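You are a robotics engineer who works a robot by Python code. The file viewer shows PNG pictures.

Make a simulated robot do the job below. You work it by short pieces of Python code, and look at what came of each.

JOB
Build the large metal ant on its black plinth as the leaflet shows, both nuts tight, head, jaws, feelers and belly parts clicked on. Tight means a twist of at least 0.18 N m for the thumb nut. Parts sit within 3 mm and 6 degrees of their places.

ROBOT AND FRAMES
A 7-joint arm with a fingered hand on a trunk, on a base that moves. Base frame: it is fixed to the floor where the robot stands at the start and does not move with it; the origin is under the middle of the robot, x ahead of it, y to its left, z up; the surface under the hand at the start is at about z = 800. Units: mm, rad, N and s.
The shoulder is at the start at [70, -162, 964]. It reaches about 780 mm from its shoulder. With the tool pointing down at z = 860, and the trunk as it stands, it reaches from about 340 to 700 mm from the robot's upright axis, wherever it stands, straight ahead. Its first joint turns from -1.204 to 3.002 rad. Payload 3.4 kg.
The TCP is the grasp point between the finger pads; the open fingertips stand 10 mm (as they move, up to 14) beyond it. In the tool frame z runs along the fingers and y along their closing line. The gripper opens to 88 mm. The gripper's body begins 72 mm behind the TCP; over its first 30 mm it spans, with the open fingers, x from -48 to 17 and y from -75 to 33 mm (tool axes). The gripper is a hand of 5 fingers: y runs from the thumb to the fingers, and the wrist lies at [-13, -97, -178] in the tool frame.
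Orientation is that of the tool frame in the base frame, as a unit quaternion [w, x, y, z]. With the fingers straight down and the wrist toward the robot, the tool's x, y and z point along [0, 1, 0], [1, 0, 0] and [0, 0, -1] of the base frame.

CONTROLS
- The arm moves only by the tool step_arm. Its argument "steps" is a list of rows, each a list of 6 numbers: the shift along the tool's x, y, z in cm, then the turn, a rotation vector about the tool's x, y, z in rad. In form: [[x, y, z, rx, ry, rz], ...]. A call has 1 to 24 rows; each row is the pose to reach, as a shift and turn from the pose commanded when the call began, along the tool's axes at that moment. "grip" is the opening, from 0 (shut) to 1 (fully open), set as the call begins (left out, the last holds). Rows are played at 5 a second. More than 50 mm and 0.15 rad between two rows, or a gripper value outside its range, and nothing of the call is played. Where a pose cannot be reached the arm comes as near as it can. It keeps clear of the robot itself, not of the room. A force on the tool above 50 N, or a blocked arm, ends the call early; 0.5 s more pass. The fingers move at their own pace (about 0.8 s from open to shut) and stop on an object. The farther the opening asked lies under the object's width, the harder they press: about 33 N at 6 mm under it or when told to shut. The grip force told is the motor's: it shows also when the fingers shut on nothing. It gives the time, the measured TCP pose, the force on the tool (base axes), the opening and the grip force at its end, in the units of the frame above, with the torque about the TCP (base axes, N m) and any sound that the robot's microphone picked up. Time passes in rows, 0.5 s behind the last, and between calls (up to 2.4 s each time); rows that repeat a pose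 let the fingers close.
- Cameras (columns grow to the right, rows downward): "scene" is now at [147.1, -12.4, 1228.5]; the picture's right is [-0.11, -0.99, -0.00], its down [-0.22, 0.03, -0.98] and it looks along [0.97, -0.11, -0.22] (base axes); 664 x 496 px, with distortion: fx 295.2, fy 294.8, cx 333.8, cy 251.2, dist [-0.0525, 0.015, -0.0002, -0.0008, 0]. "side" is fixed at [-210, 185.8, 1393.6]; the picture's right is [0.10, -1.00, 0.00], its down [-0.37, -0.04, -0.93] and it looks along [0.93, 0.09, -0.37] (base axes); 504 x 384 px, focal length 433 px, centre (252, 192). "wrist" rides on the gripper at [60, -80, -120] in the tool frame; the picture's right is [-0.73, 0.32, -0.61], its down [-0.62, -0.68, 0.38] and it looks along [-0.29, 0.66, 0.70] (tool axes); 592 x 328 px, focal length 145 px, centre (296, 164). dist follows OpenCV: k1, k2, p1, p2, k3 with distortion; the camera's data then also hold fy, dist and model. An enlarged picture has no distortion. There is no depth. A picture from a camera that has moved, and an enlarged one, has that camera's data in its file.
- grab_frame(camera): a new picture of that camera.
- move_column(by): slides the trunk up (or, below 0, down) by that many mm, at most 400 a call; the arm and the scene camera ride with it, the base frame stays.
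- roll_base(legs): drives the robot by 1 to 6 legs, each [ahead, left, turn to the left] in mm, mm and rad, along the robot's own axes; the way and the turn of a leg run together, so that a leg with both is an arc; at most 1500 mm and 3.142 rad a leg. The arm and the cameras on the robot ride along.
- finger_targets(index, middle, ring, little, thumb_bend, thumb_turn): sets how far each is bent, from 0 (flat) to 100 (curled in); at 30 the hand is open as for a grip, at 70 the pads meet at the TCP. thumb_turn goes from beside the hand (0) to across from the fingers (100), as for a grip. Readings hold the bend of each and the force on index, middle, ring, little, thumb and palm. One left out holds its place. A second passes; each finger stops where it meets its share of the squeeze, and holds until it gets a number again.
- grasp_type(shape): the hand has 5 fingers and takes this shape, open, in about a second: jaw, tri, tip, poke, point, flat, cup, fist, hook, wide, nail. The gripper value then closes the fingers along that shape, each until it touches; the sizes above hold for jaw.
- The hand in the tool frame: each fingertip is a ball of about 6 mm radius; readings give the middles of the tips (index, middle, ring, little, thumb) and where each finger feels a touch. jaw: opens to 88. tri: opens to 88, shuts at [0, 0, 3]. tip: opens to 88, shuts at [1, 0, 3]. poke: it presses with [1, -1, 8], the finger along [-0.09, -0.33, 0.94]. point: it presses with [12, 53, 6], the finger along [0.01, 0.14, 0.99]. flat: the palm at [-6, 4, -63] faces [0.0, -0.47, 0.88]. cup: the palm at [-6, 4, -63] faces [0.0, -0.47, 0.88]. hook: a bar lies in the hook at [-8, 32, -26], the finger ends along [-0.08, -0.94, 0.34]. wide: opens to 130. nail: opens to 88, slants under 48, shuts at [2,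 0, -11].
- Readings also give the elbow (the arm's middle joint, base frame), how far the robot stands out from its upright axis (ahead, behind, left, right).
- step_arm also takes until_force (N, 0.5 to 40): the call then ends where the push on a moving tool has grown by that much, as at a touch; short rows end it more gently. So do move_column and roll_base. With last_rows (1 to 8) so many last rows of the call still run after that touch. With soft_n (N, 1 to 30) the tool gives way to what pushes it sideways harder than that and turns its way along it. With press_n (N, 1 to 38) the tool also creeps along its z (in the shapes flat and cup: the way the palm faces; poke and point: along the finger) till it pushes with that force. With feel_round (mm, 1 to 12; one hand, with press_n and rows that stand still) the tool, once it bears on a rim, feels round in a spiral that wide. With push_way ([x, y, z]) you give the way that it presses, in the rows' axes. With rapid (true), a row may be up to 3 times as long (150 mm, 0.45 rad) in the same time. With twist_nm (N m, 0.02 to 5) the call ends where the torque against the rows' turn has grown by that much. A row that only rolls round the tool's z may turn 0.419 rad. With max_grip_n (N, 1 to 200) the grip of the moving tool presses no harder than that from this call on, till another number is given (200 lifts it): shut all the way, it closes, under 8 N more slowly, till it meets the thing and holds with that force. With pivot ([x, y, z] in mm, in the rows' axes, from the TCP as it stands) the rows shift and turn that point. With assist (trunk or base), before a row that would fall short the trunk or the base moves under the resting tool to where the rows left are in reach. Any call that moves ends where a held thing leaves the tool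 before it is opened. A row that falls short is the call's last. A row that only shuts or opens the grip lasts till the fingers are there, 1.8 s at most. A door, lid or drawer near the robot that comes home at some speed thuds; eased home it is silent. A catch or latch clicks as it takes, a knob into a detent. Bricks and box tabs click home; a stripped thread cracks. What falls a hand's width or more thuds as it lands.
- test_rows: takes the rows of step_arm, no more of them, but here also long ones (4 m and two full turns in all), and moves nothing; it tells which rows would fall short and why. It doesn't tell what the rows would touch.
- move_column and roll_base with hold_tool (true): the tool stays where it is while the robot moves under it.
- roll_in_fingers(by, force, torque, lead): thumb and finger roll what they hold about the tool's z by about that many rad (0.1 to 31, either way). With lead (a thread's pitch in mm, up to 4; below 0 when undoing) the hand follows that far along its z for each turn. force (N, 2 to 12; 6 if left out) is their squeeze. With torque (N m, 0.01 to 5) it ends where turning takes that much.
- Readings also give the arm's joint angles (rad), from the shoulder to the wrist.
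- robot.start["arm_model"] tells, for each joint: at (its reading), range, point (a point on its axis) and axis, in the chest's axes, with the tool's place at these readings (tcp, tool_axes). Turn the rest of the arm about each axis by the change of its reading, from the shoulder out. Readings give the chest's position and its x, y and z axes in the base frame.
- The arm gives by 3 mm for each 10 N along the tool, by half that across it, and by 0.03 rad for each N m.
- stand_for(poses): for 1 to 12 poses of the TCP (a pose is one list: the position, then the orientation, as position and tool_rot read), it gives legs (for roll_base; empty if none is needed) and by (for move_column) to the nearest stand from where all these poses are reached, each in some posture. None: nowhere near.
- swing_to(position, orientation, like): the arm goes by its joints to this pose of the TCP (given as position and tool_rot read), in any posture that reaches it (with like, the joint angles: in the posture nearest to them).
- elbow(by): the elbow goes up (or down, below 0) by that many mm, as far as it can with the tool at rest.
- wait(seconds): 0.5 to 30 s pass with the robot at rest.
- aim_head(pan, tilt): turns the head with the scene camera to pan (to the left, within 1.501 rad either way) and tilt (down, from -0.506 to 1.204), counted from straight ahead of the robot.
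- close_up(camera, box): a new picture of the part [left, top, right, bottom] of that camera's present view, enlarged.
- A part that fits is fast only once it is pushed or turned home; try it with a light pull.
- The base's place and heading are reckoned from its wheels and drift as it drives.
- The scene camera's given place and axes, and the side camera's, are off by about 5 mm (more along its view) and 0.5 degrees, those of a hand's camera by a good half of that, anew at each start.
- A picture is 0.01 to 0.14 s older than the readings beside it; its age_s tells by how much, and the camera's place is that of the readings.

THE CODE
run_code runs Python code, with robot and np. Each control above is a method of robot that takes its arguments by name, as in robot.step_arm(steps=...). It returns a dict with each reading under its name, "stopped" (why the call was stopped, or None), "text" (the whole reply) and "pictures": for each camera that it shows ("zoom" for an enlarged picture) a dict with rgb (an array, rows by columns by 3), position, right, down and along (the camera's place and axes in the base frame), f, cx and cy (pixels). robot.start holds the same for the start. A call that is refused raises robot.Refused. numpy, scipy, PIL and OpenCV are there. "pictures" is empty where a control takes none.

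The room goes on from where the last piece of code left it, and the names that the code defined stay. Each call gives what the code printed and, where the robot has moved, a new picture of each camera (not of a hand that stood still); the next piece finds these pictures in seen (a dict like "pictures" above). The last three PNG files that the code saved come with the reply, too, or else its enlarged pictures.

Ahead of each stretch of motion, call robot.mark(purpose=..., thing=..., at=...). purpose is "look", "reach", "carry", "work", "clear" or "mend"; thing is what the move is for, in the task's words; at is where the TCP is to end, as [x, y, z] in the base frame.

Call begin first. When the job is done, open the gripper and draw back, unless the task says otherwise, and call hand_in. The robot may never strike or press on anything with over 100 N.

Request:
begin()

```text
The code runs in /workdir/runs/start0.
time_s: 0.0
position: [539.1, -100.2, 1116.3]
tool_rot: [-0.002, 0.707, 0.707, 0.001]
force: [-0.7, 0.5, 0.8]
ft_torque: [0.0, 0.0, -0.02]
gripper_width: 87.3
finger_force: 0.1
shape: jaw
bend: [30.0, 30.0, 30.0, 30.0, 30.0, 97.0]
finger forces: [0.0, 0.0, 0.0, 0.1, 0.0, 0.1]
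fingertips: [[5.4, 49.0, 1.7], [-8.6, 50.8, 4.0], [-23.3, 50.2, -0.3], [-35.8, 48.1, -16.3], [0.1, -50.0, 1.1]]
joint angles: [2.506, 0.414, -1.97, 1.22, 1.92, -1.41, 0.724]
elbow: [251.9, -262.5, 1193.1]
trunk travel left (down, up): [-450.0, 490.0]
robot x, y, heading: [0.2, -5.4, -0.004]
stands out: [603.0, 261.0, 261.0, 339.0]
chest position: [-0.1, -1.4, 964.2]
chest axes: [[1.0, 0.0, -0.0007], [0.0, 1.0, 0.0013], [0.0007, -0.0013, 1.0]]
head pan, tilt: [-0.112, 0.22]
at 0 s; pictures: scene, wrist, side
```

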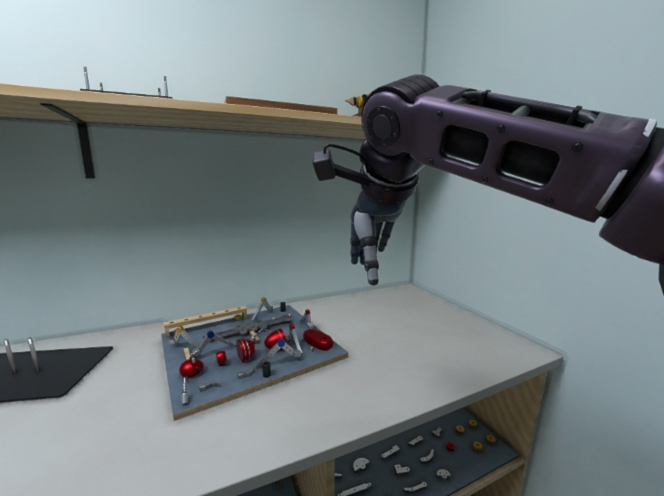

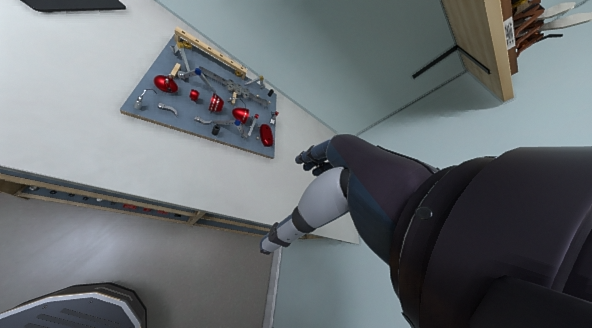

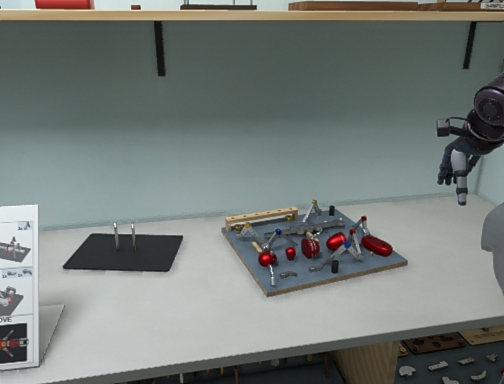

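```python
print(robot.start.keys())
print(robot.start['arm_model'])
print(robot.start['text'])
from PIL import Image
def save(p,name):
    Image.fromarray(p['rgb']).save(name)
r=robot.close_up(camera='side',box=[0,195,100,384]); print(r['text']); save(r['pictures']['zoom'],'a.png')
r=robot.close_up(camera='side',box=[215,180,415,310]); save(r['pictures']['zoom'],'b.png')
r=robot.close_up(camera='scene',box=[150,280,360,430]); save(r['pictures']['zoom'],'c.png')
print({k:v for k,v in r['pictures']['zoom'].items() if k!='rgb'}, r['pictures']['zoom']['rgb'].shape)
```

```text
dict_keys(['stopped', 'text', 'time_s', 'position', 'tool_rot', 'force', 'ft_torque', 'gripper_width', 'finger_force', 'shape', 'bend', 'finger forces', 'fingertips', 'joint angles', 'elbow', 'trunk travel left (down, up)', 'robot x, y, heading', 'stands out', 'chest position', 'chest axes', 'head pan, tilt', 'pictures', 'arm_model'])
{'at': [2.50717, 0.41347, -1.9703, 1.21981, 1.92004, -1.41005, 0.72414], 'range': [[-1.15192, 2.96706], [-0.40143, 2.56563], [-2.56563, 2.56563], [0.03491, 2.51327], [-2.86234, 2.86234], [-1.41372, 1.41372], [-3.00197, 3.00197]], 'point': [[69.3, -93.8, 0.2], [69.3, -160.4, 0.3], [119.5, -197.6, 68.7], [252.0, -260.2, 230.3], [318.7, -224.5, 275.9], [440.5, -108.3, 332.1], [473.7, -108.4, 288.2]], 'axis': [[0.0, -1.0, 0.0013], [0.8058, -0.0008, -0.5922], [0.5423, -0.4009, 0.7384], [-0.6498, 0.357, 0.671], [0.6866, 0.6544, 0.3167], [0.5287, -0.7485, 0.4003], [0.6025, -0.0013, -0.7982]], 'slides': [False, False, False, False, False, False, False], 'tcp': [537.6, -96.0, 154.3], 'tool_axes': [[0.0001, 1.0, -0.0016], [1.0, -0.0001, 0.0008], [0.0008, -0.0016, -1.0]]}
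time_s: 0.0
position: [539.1, -100.2, 1116.3]
tool_rot: [-0.002, 0.707, 0.707, 0.001]
force: [-0.7, 0.5, 0.8]
ft_torque: [0.0, 0.0, -0.02]
gripper_width: 87.3
finger_force: 0.1
shape: jaw
bend: [30.0, 30.0, 30.0, 30.0, 30.0, 97.0]
finger forces: [0.0, 0.0, 0.0, 0.1, 0.0, 0.1]
fingertips: [[5.4, 49.0, 1.7], [-8.6, 50.8, 4.0], [-23.3, 50.2, -0.3], [-35.8, 48.1, -16.3], [0.1, -50.0, 1.1]]
joint angles: [2.506, 0.414, -1.97, 1.22, 1.92, -1.41, 0.724]
elbow: [251.9, -262.5, 1193.1]
trunk travel left (down, up): [-450.0, 490.0]
robot x, y, heading: [0.2, -5.4, -0.004]
stands out: [603.0, 261.0, 261.0, 339.0]
chest position: [-0.1, -1.4, 964.2]
chest axes: [[1.0, 0.0, -0.0007], [0.0, 1.0, 0.0013], [0.0007, -0.0013, 1.0]]
head pan, tilt: [-0.112, 0.22]
2.03 times; it has an f, cx and cy of its own
{'position': array([ 147.1,  -12.4, 1228.5]), 'right': array([-0.1116, -0.9938, -0.0012]), 'down': array([-0.2182,  0.0257, -0.9756]), 'along': array([ 0.9695, -0.1086, -0.2197]), 'f': 905.5, 'cx': 581.6, 'cy': -79.0, 'age_s': 0.038} (498, 664, 3)
at 0 s; pictures: a.png, b.png, c.png
```

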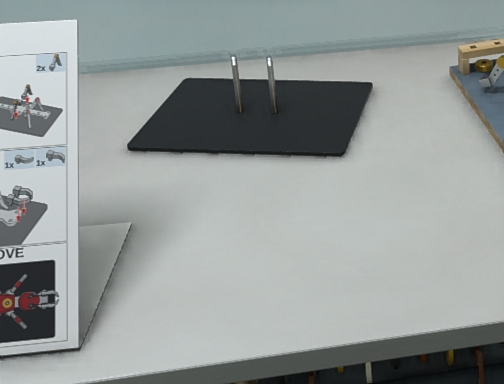

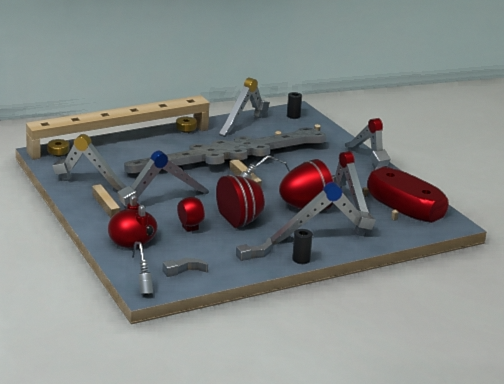

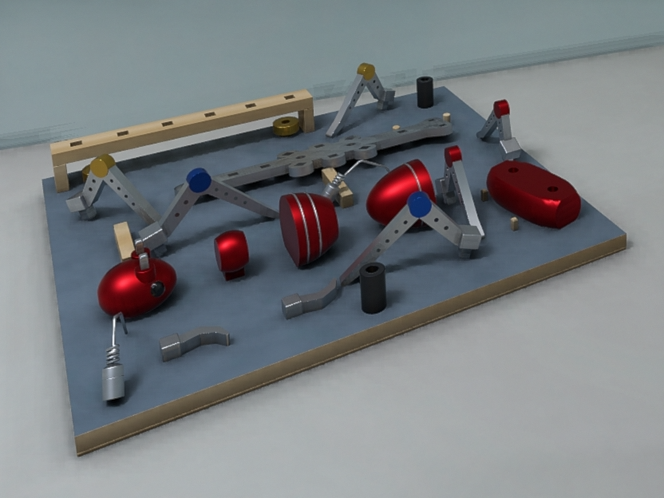

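```python
robot.mark(purpose='look',thing='leaflet',at=[539,-100,1116])
r=robot.aim_head(pan=0.75,tilt=0.45); print(r['text'])
```

```text
time_s: 1.6
position: [539.0, -100.5, 1116.2]
tool_rot: [-0.002, 0.707, 0.707, 0.0]
force: [-0.6, 0.0, 0.0]
ft_torque: [-0.03, -0.05, -0.01]
gripper_width: 87.3
finger_force: 0.0
shape: jaw
bend: [30.0, 30.0, 30.0, 30.0, 30.0, 97.0]
finger forces: [0.0, 0.0, 0.0, 0.1, 0.0, 0.0]
fingertips: [[5.4, 49.0, 1.7], [-8.6, 50.8, 4.0], [-23.3, 50.2, -0.3], [-35.8, 48.1, -16.3], [0.1, -50.0, 1.1]]
joint angles: [2.506, 0.415, -1.97, 1.22, 1.92, -1.41, 0.724]
elbow: [253.6, -263.0, 1191.4]
trunk travel left (down, up): [-450.0, 490.0]
robot x, y, heading: [0.2, -5.4, -0.004]
stands out: [603.0, 261.0, 261.0, 339.0]
chest position: [-0.1, -1.3, 964.2]
chest axes: [[1.0, 0.0, -0.0007], [0.0, 1.0, 0.0013], [0.0007, -0.0013, 1.0]]
head pan, tilt: [0.75, 0.45]
at 2 s; pictures: scene, wrist, side
```

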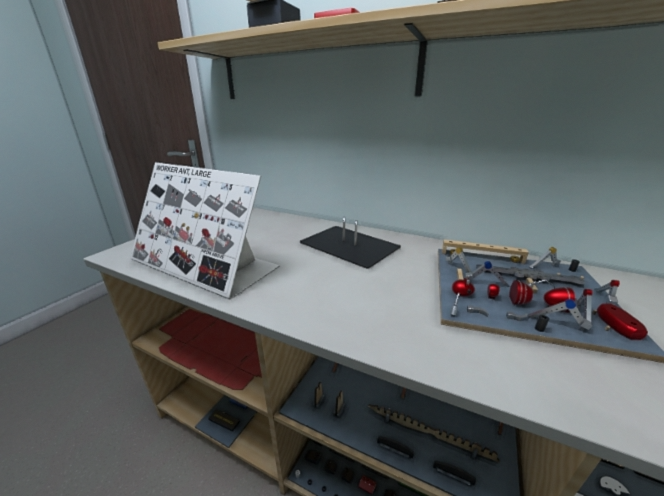

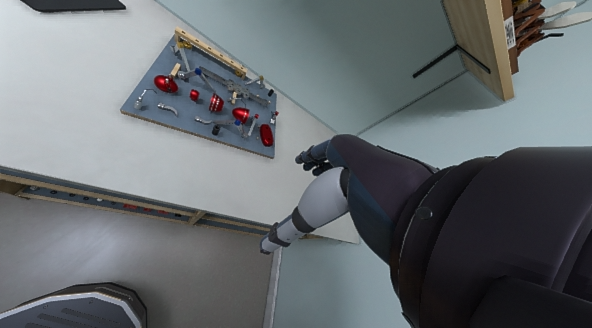

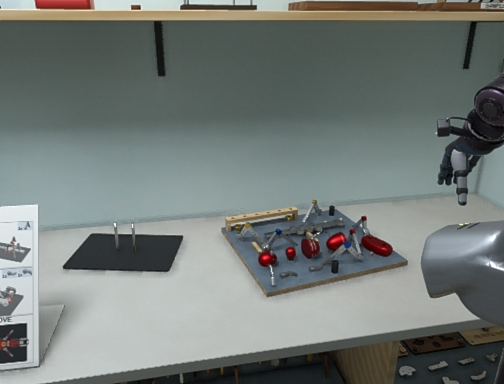

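```python
r=robot.close_up(camera='scene',box=[120,155,280,305]); print(r['text']); save(r['pictures']['zoom'],'a.png')
r=robot.close_up(camera='scene',box=[140,160,220,240]); print(r['text']); save(r['pictures']['zoom'],'b.png')
r=robot.close_up(camera='scene',box=[185,170,265,250]); print(r['text']); save(r['pictures']['zoom'],'c.png')
```

```text
3.23 times; it has an f, cx and cy of its own
6.06 times; it has an f, cx and cy of its own
6.12 times; it has an f, cx and cy of its own
at 2 s; pictures: a.png, b.png, c.png
```

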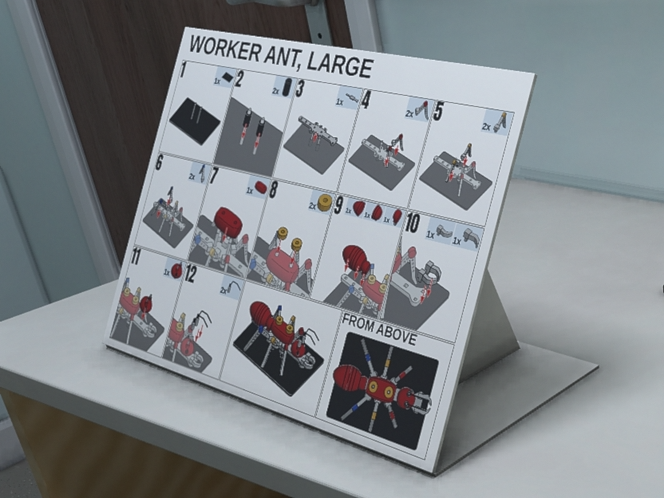

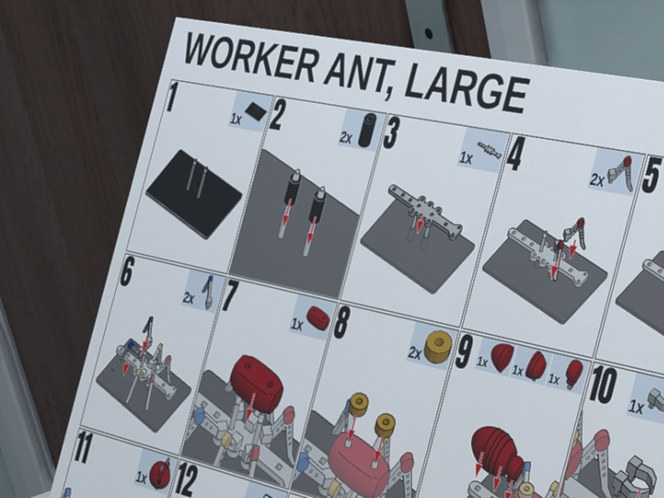

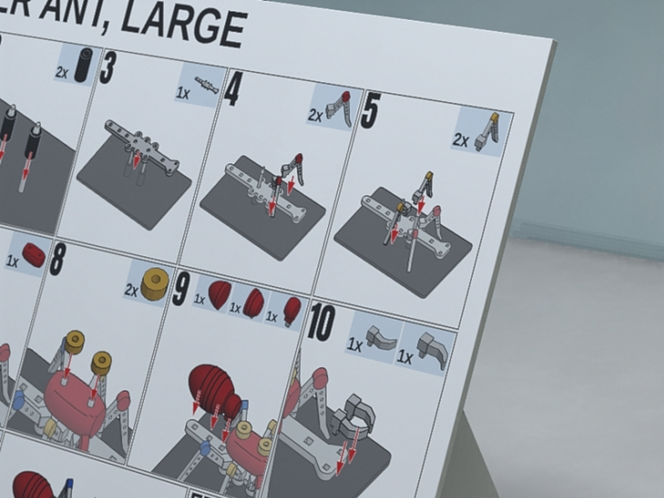

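```python
import cv2
def zoom(cam,box,name=None):
    r=robot.close_up(camera=cam,box=[float(b) for b in box]); p=r['pictures']['zoom']
    if name: save(p,name)
    return p
def up(p,name,s=2,crop=None):
    im=p['rgb'] if isinstance(p,dict) else p
    if crop: im=im[crop[1]:crop[3],crop[0]:crop[2]]
    Image.fromarray(cv2.resize(im,None,fx=s,fy=s,interpolation=cv2.INTER_CUBIC)).save(name)
p=zoom('scene',[128,210,208,290]); up(p,'a.png',2)
p=zoom('scene',[165,220,245,300]); up(p,'b.png',2)
p=zoom('side',[0,300,64,364]); up(p,'c.png',2)
```

```text
at 2 s; pictures: a.png, b.png, c.png
```

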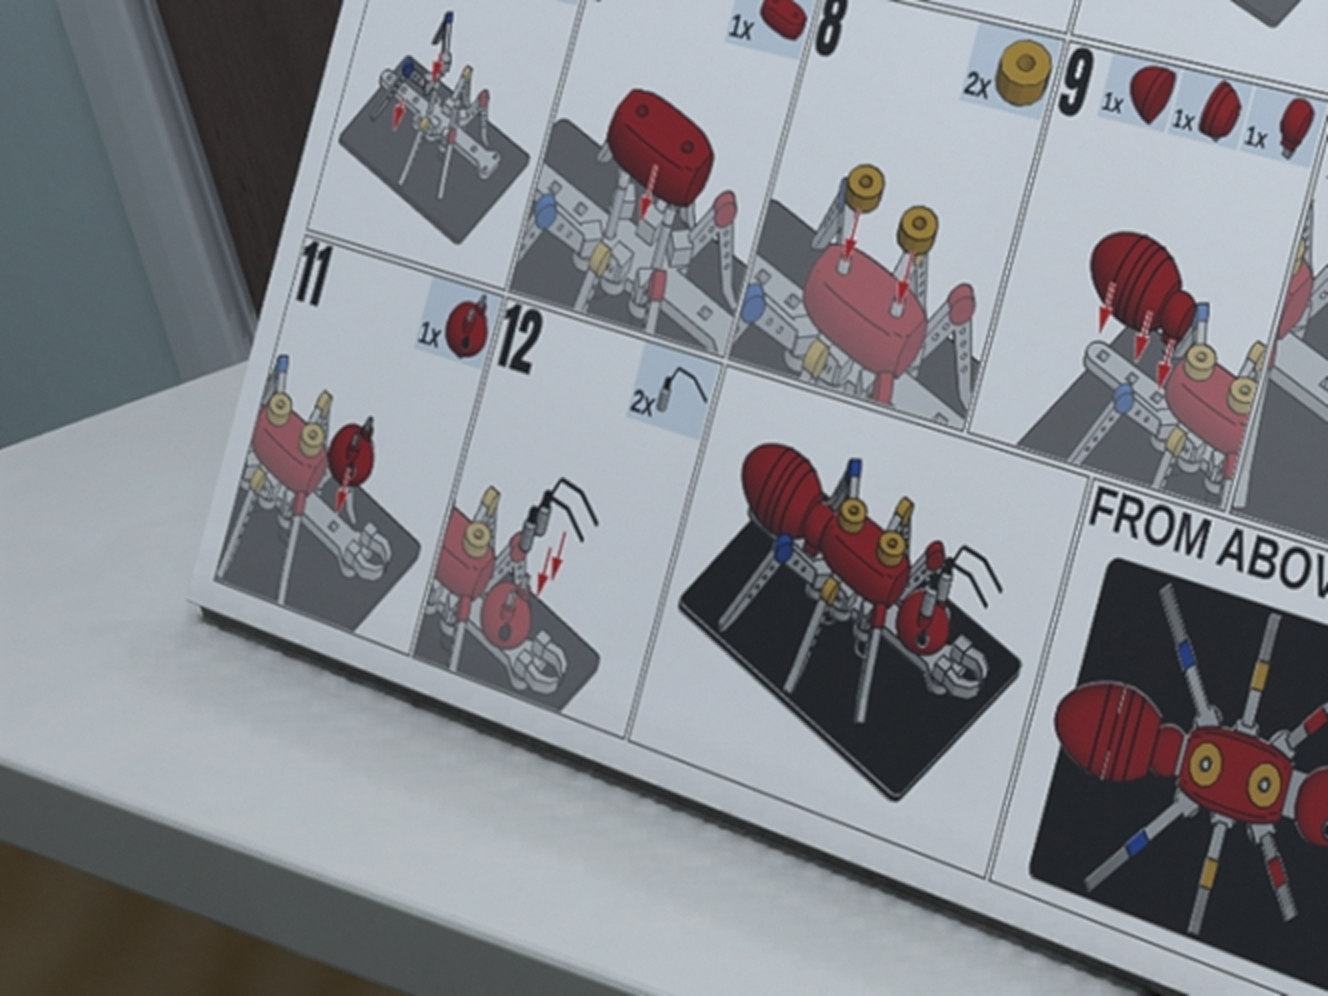

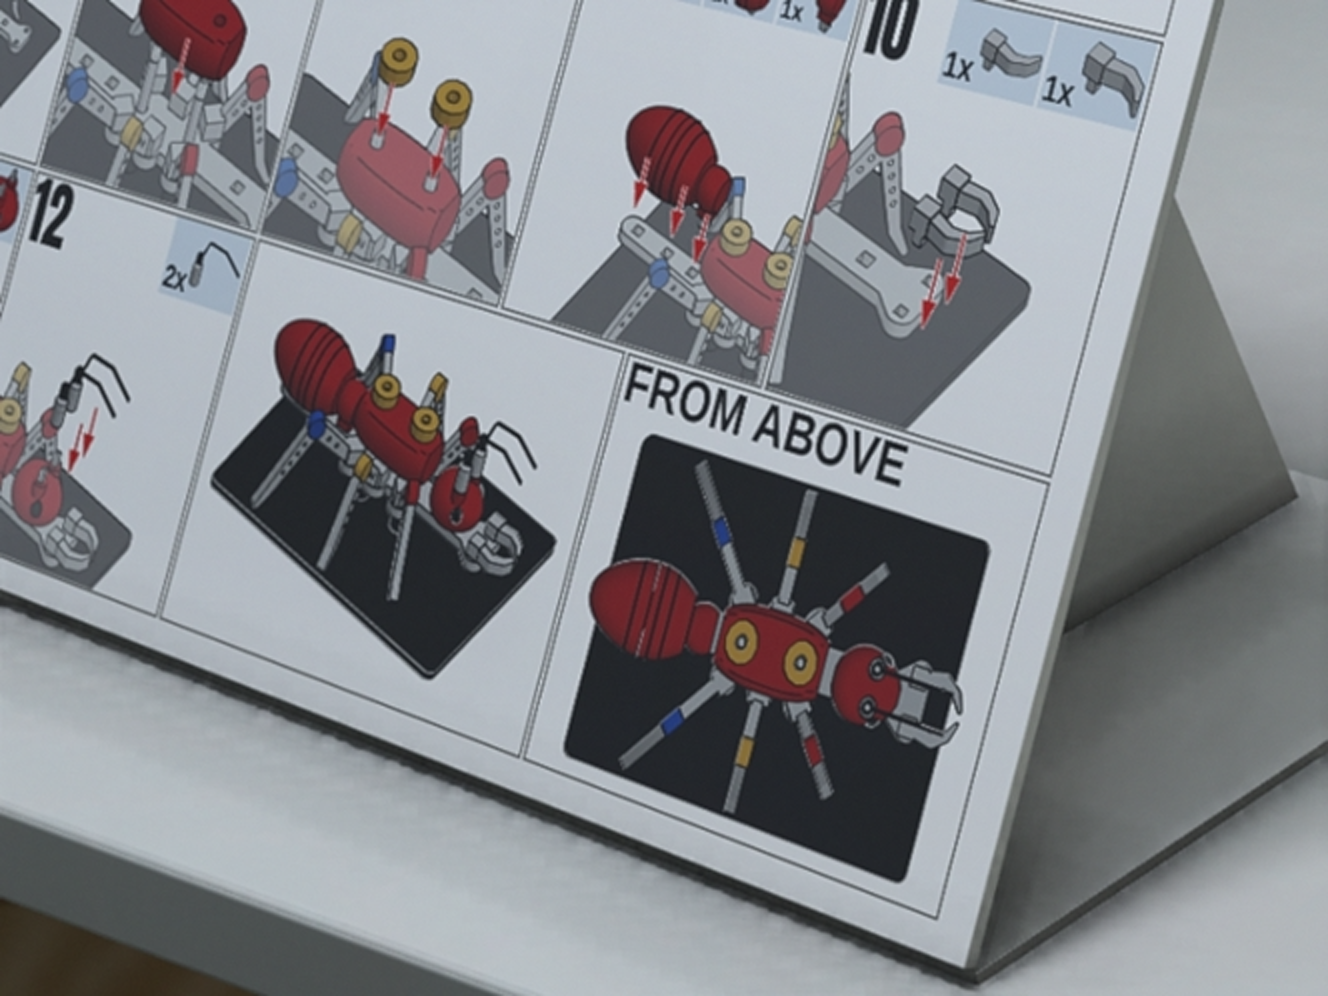

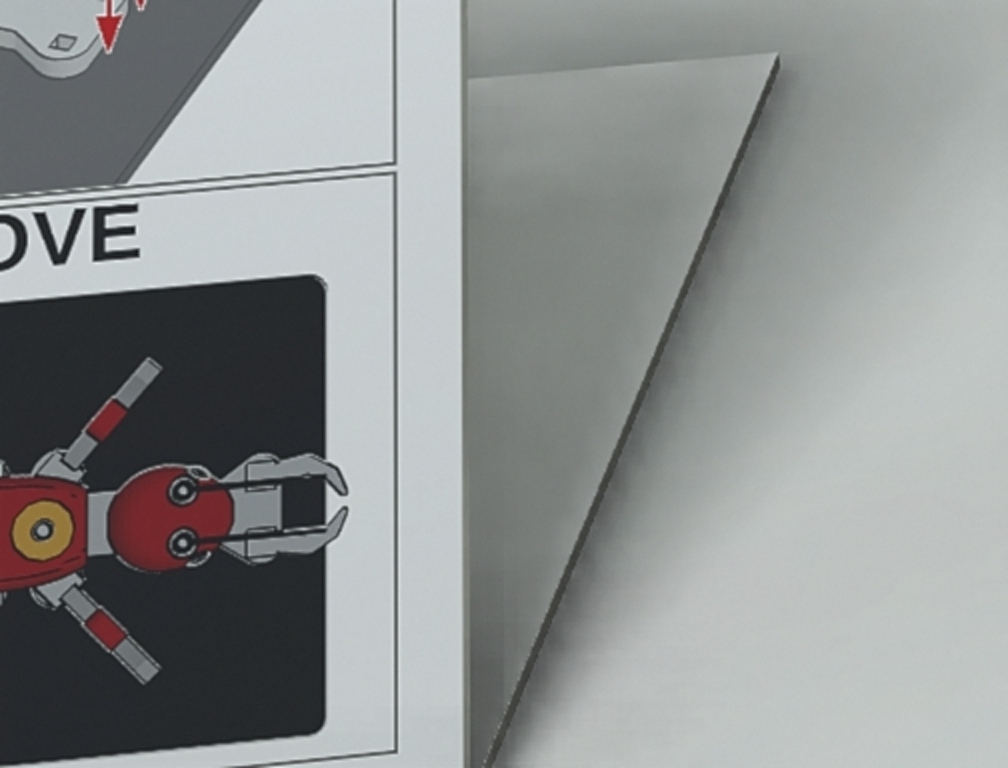

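```python
import time, pickle
from scipy.spatial.transform import Rotation as Rot
np.set_printoptions(precision=2,suppress=True,linewidth=160)
def camR(p): 
    M=np.array([p['right'],p['down'],p['along']],float)
    U,S,Vt=np.linalg.svd(M); return U@Vt
def ray(p,uv):
    u,v=uv
    fy=p.get('fy',p['f'])
    if p.get('dist') is not None:
        K=np.array([[p['f'],0,p['cx']],[0,fy,p['cy']],[0,0,1]],float)
        x,y=cv2.undistortPoints(np.array([[[u,v]]],float),K,np.array(p['dist'],float))[0,0]
    else: x,y=(u-p['cx'])/p['f'],(v-p['cy'])/fy
    d=camR(p).T@np.array([x,y,1.]); return np.array(p['position'],float),d/np.linalg.norm(d)
def onz(p,uv,z):
    o,d=ray(p,uv); return o+d*(z-o[2])/d[2]
def proj(p,X):
    X=np.atleast_2d(np.array(X,float)); c=(X-p['position'])@camR(p).T
    fy=p.get('fy',p['f'])
    x=c[:,0]/c[:,2]; y=c[:,1]/c[:,2]
    if p.get('dist') is not None:
        k1,k2,p1,p2,k3=p['dist']; r2=x*x+y*y; s=1+k1*r2+k2*r2**2+k3*r2**3
        x,y=x*s+2*p1*x*y+p2*(r2+2*x*x), y*s+p1*(r2+2*y*y)+2*p2*x*y
    return np.stack([x*p['f']+p['cx'],y*fy+p['cy']],1)
def tri(*obs):
    A=np.zeros((3,3));b=np.zeros(3);rs=[]
    for p,uv in obs:
        o,d=ray(p,uv); M=np.eye(3)-np.outer(d,d); A+=M;b+=M@o;rs.append((o,M))
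    X=np.linalg.solve(A,b); return X,[round(float(np.linalg.norm(M@(X-o))),2) for o,M in rs]
sc=robot.grab_frame(camera='scene')['pictures']['scene']; sd=robot.grab_frame(camera='side')['pictures']['side']
print({k:v for k,v in sc.items() if k!='rgb'})
P1=zoom('scene',[295,200,405,282],'a.png'); P2=zoom('side',[55,195,190,297],'b.png')
print({k:v for k,v in P1.items() if k!='rgb'})
print({k:v for k,v in P2.items() if k!='rgb'})
```

```text
{'position': array([ 120.5,   63.3, 1206.6]), 'right': array([ 0.68, -0.73, -0.  ]), 'down': array([-0.32, -0.3 , -0.9 ]), 'along': array([ 0.66,  0.61, -0.43]), 'f': 295.2, 'cx': 333.8, 'cy': 251.2, 'fy': 294.8, 'dist': array([-0.05,  0.01, -0.  , -0.  ,  0.  ]), 'model': 'radial', 'age_s': 0.039}
{'position': array([ 120.5,   63.3, 1206.6]), 'right': array([ 0.68, -0.73, -0.  ]), 'down': array([-0.32, -0.3 , -0.9 ]), 'along': array([ 0.66,  0.61, -0.43]), 'f': 1775.5, 'cx': 233.7, 'cy': 310.7, 'age_s': 0.039}
{'position': array([-210. ,  185.8, 1393.6]), 'right': array([ 0.1, -1. ,  0. ]), 'down': array([-0.37, -0.04, -0.93]), 'along': array([ 0.93,  0.09, -0.37]), 'f': 1615.1, 'cx': 735.5, 'cy': -9.6, 'age_s': 0.107}
at 2 s; pictures: a.png, b.png
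```

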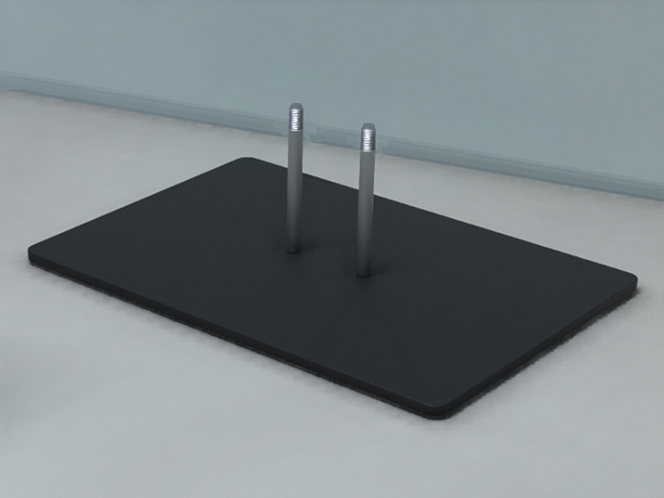

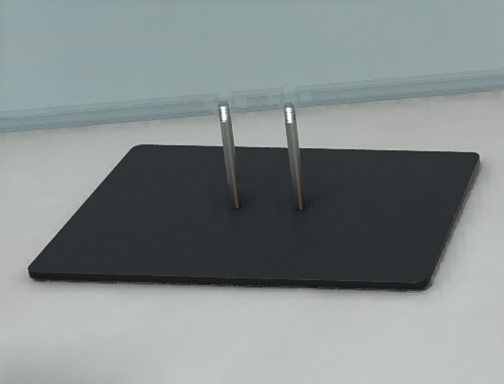

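```python
for a,b in [((296,104),(223,103)),((368,124),(289,103)),((293,250),(236,207)),((363,274),(299,209)),((24,252),(25,272)),((440,411),(428,284)),((643,277),(481,152)),((243,155),(134,143))]:
    X,e=tri((P1,a),(P2,b)); print(X,e, onz(P1,a,805),onz(P2,b,805))
T1=zoom('scene',[430,225,664,400],'a.png'); T2=zoom('side',[215,180,415,332],'b.png')
print(onz(sc,(85,260),800),onz(sc,(660,440),800),onz(sc,(270,215),800),onz(sc,(660,280),800))
```

```text
[798.36 651.32 892.97] [2.83, 2.83] [997.14 821.9  805.  ] [968.16 730.73 805.  ]
[800.01 603.19 893.67] [2.17, 2.17] [999.23 760.15 805.  ] [973.43 675.59 805.  ]
[798.82 652.14 807.82] [2.76, 2.76] [809.13 659.86 805.  ] [798.17 652.48 805.  ]
[803.87 606.34 805.76] [2.76, 2.76] [810.66 610.62 805.  ] [799.7 605.2 805. ]
[699.42 763.01 806.1 ] [2.22, 2.22] [704.94 768.41 805.  ] [697.04 762.11 805.  ]
[709.   482.85 807.12] [2.1, 2.1] [715.89 487.13 805.  ] [708.42 482.86 805.  ]
[904.06 494.03 805.98] [2.08, 2.08] [910.57 496.91 805.  ] [901.5  493.74 805.  ]
[885.6  769.58 810.03] [2.19, 2.19] [900.14 781.9  805.  ] [890.37 772.79 805.  ]
[ 171.12 1156.85  800.  ] [ 602.64 -106.43  800.  ] [ 812.56 1080.75  800.  ] [1209.4  -139.92  800.  ]
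at 2 s; pictures: a.png, b.png
```

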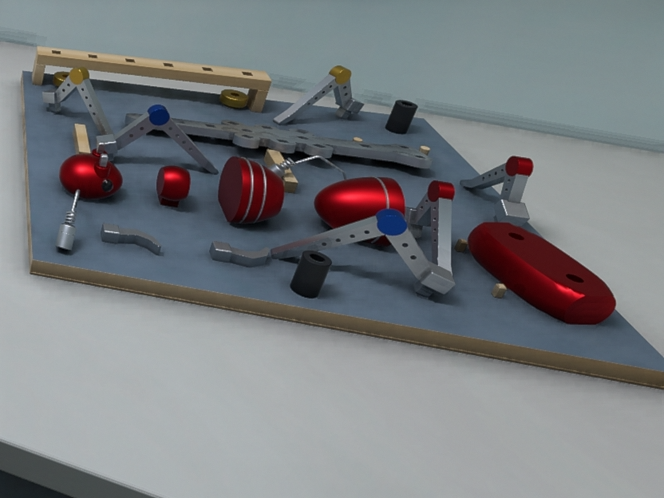

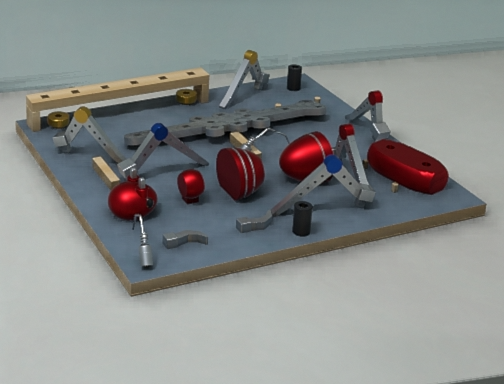

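```python
for a,b in [((31,263),(131,286)),((22,72),(15,121)),((32,273),(132,295)),((405,103),(294,67)),((316,259),(302,205)),((158,115),(159,130)),((391,222),(333,163)),((79,75),(82,115)),((341,73),(250,56)),((519,164),(375,96)),((441,189),(347,130))]:
    X,e=tri((T1,a),(T2,b)); print(X,e, onz(T1,a,810),onz(T2,b,810))
print(onz(T2,(486,204),810), onz(T2,(306,74),810))
s0=robot.start['pictures']['scene']
# bench edge
for uv in [(205,494),(400,420),(563,358),(412,283),(0,338)]: print(onz(s0,uv,800))
# shelf bracket
print(tri((s0,(90,177)),(sd,(161,75))), tri((s0,(90,177)),(sc,(418,95))))
print(tri((s0,(42,104)),(sc,(406,25))))
am=robot.start['arm_model']
AT=np.array(am['at']);PT=np.array(am['point']);AX=np.array(am['axis']);AX/=np.linalg.norm(AX,axis=1)[:,None];RG=np.array(am['range'])
TCP0=np.array(am['tcp']);TA=np.array(am['tool_axes']).T
def fk(q,links=False):
    R=np.eye(3);t=np.zeros(3);pts=[];axs=[]
    for i in range(7):
        pts.append(R@PT[i]+t);axs.append(R@AX[i])
        Ri=Rot.from_rotvec(AX[i]*(q[i]-AT[i])).as_matrix()
        t=t+R@(PT[i]-Ri@PT[i]);R=R@Ri
    if links: return R@TCP0+t,R@TA,np.array(pts),np.array(axs)
    return R@TCP0+t,R@TA
print(fk(np.array(robot.start['joint angles'])))
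print(fk(np.zeros(7),True))
```

```text
[630.99 231.75 808.49] [0.92, 0.92] [630.49 231.63 810.  ] [627.26 231.35 810.  ]
[952.99 391.3  810.29] [1.36, 1.36] [956.74 392.38 810.  ] [950.56 391.14 810.  ]
[635.81 231.04 795.68] [1.21, 1.21] [619.67 225.87 810.  ] [613.57 229.59 810.  ]
[1069.44   53.13  844.64] [1.72, 1.72] [1164.97   51.24  810.  ] [1146.07   45.96  810.  ]
[747.9   69.21 833.05] [0.4, 0.4] [787.45  69.61 810.  ] [786.48  64.46 810.  ]
[838.69 215.24 863.78] [0.79, 0.79] [953.46 239.3  810.  ] [943.22 218.31 810.  ]
[784.42  37.19 862.44] [0.74, 0.74] [887.43  33.04 810.  ] [880.89  22.84 810.  ]
[870.4  301.23 863.76] [2.28, 2.28] [994.28 339.73 810.  ] [974.43 312.87 810.  ]
[1056.11  109.46  863.57] [2.22, 2.22] [1208.94  115.84  810.  ] [1178.39  103.1   810.  ]
[942.84 -27.09 866.49] [1.27, 1.27] [1082.75  -43.18  810.  ] [1063.51  -48.73  810.  ]
[849.12  15.8  868.64] [1.31, 1.31] [979.     6.88 810.  ] [964.34  -2.31 810.  ]
[ 806.66 -125.29  810.  ] [1124.28   31.95  810.  ]
[486.47 135.05 800.  ]
[ 590.35 -186.68  800.  ]
[ 730.1  -668.42  800.  ]
[1352.15 -499.58  800.  ]
[1001.2   873.43  800.  ]
(array([1025.38,  562.21, 1252.  ]), [3.97, 3.97]) (array([1001.8 ,  544.11, 1252.48]), [2.36, 2.36])
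(array([ 813.04,  487.91, 1386.51]), [2.83, 2.83])
(array([537.75, -96.11, 153.81]), array([[-0.,  1., -0.],
       [ 1.,  0., -0.],
       [-0., -0., -1.]]))
(array([  40.23, -148.89, -770.14]), array([[ 0. ,  0.8, -0.6],
       [ 1. , -0. , -0. ],
       [-0. , -0.6, -0.8]]), array([[  69.3 ,  -93.8 ,    0.2 ],
       [  69.31, -160.4 ,    0.28],
       [  69.39, -160.59,  -92.37],
       [  98.09, -160.89, -308.62],
       [  69.62, -161.  , -392.24],
       [  69.75, -161.17, -569.71],
       [  69.8 , -161.3 , -624.75]]), array([[ 0., -1.,  0.],
       [-1., -0., -0.],
       [ 0., -0., -1.],
       [-0., -1.,  0.],
       [ 0., -0., -1.],
       [-0., -1.,  0.],
       [ 0., -0., -1.]]))
at 2 s; pictures: none, as the robot has not moved
```

```python
SZ={'scene':(664,496),'side':(504,384),'wrist':(592,328)}
def Kof(p): return np.array([[p['f'],0,p['cx']],[0,p.get('fy',p['f']),p['cy']],[0,0,1.]])
def look(cam,X,w,h=None,px=1200,name=None,upv=(0,0,1),zmax=6,base=None,gain=1.0,gamma=1.0):
    """virtual pinhole picture aimed at X, w x h mm wide at X, stitched from enlarged tiles"""
    b=base or robot.grab_frame(camera=cam)['pictures'][cam]
    h=h or w*0.75
    o=np.array(b['position'],float);a=np.array(X,float)-o;D=np.linalg.norm(a);a/=D
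    rt=np.cross(a,upv);rt/=np.linalg.norm(rt);dn=np.cross(a,rt)
    Wv,Hv=int(px),int(px*h/w);f=px*D/w
    v=dict(position=o,right=rt,down=dn,along=a,f=f,cx=(Wv-1)/2,cy=(Hv-1)/2,cam=cam)
    g=np.array([[x,y] for x in np.linspace(0,Wv,7) for y in np.linspace(0,Hv,7)])
    dirs=np.array([ray(v,u)[1] for u in g]); dirs=dirs[dirs@np.array(b['along'])>0.15]
    uv=proj(b,o+dirs*100);W,H=SZ[cam]
    l,t=np.maximum(uv.min(0)-1,0);r_,b_=np.minimum(uv.max(0)+1,[W,H])
    z=float(np.clip(f/b['f'],1,zmax));tw,th=W/z,H/z
    nx=max(1,int(np.ceil((r_-l-tw)/(tw*0.85)))+1);ny=max(1,int(np.ceil((b_-t-th)/(th*0.85)))+1)
    xs=np.linspace(l,r_-tw,nx) if nx>1 else [(l+r_-tw)/2];ys=np.linspace(t,b_-th,ny) if ny>1 else [(t+b_-th)/2]
    acc=np.zeros((Hv,Wv,3),np.float32);ws=np.zeros((Hv,Wv),np.float32)
    for x in xs:
        for y in ys:
            x=float(np.clip(x,0,W-tw));y=float(np.clip(y,0,H-th))
            p=zoom(cam,[x,y,min(W,x+tw),min(H,y+th)])
            Hm=Kof(v)@camR(v)@camR(p).T@np.linalg.inv(Kof(p))
            hh,ww=p['rgb'].shape[:2]
            wt=np.minimum.outer(np.minimum(np.arange(hh),np.arange(hh)[::-1]),np.minimum(np.arange(ww),np.arange(ww)[::-1])).astype(np.float32)
            wt=np.clip(wt-1,0,30)
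            im=cv2.warpPerspective(p['rgb'].astype(np.float32),Hm,(Wv,Hv),flags=cv2.INTER_CUBIC,borderMode=cv2.BORDER_REPLICATE);wv=cv2.warpPerspective(wt,Hm,(Wv,Hv))
            acc+=im*wv[...,None];ws+=wv
    im=acc/np.maximum(ws,1e-6)[...,None]
    im=255*np.clip(im*gain/255,0,1)**gamma
    v['rgb']=np.clip(im,0,255).astype(np.uint8)
    if name: save(v,name)
    return v
t0=time.time()
A_sc=look('scene',[879,132,830],540,330,px=1800,name='a.png',gamma=0.8)
A_sd=look('side',[879,132,830],540,330,px=1800,name='b.png',gamma=0.8)
A_scP=look('scene',[800,628,830],380,240,px=1200,gamma=0.7)
A_sdP=look('side',[800,628,830],380,240,px=1200,gamma=0.7)
A_wr=look('wrist',[879,132,830],540,400,px=1500,name='c.png',gamma=0.8)
print(time.time()-t0, A_wr['position'])
```

```text
42.88958406448364 [ 460.3  -39.9 1238.3]
at 2 s; pictures: a.png, b.png, c.png
```

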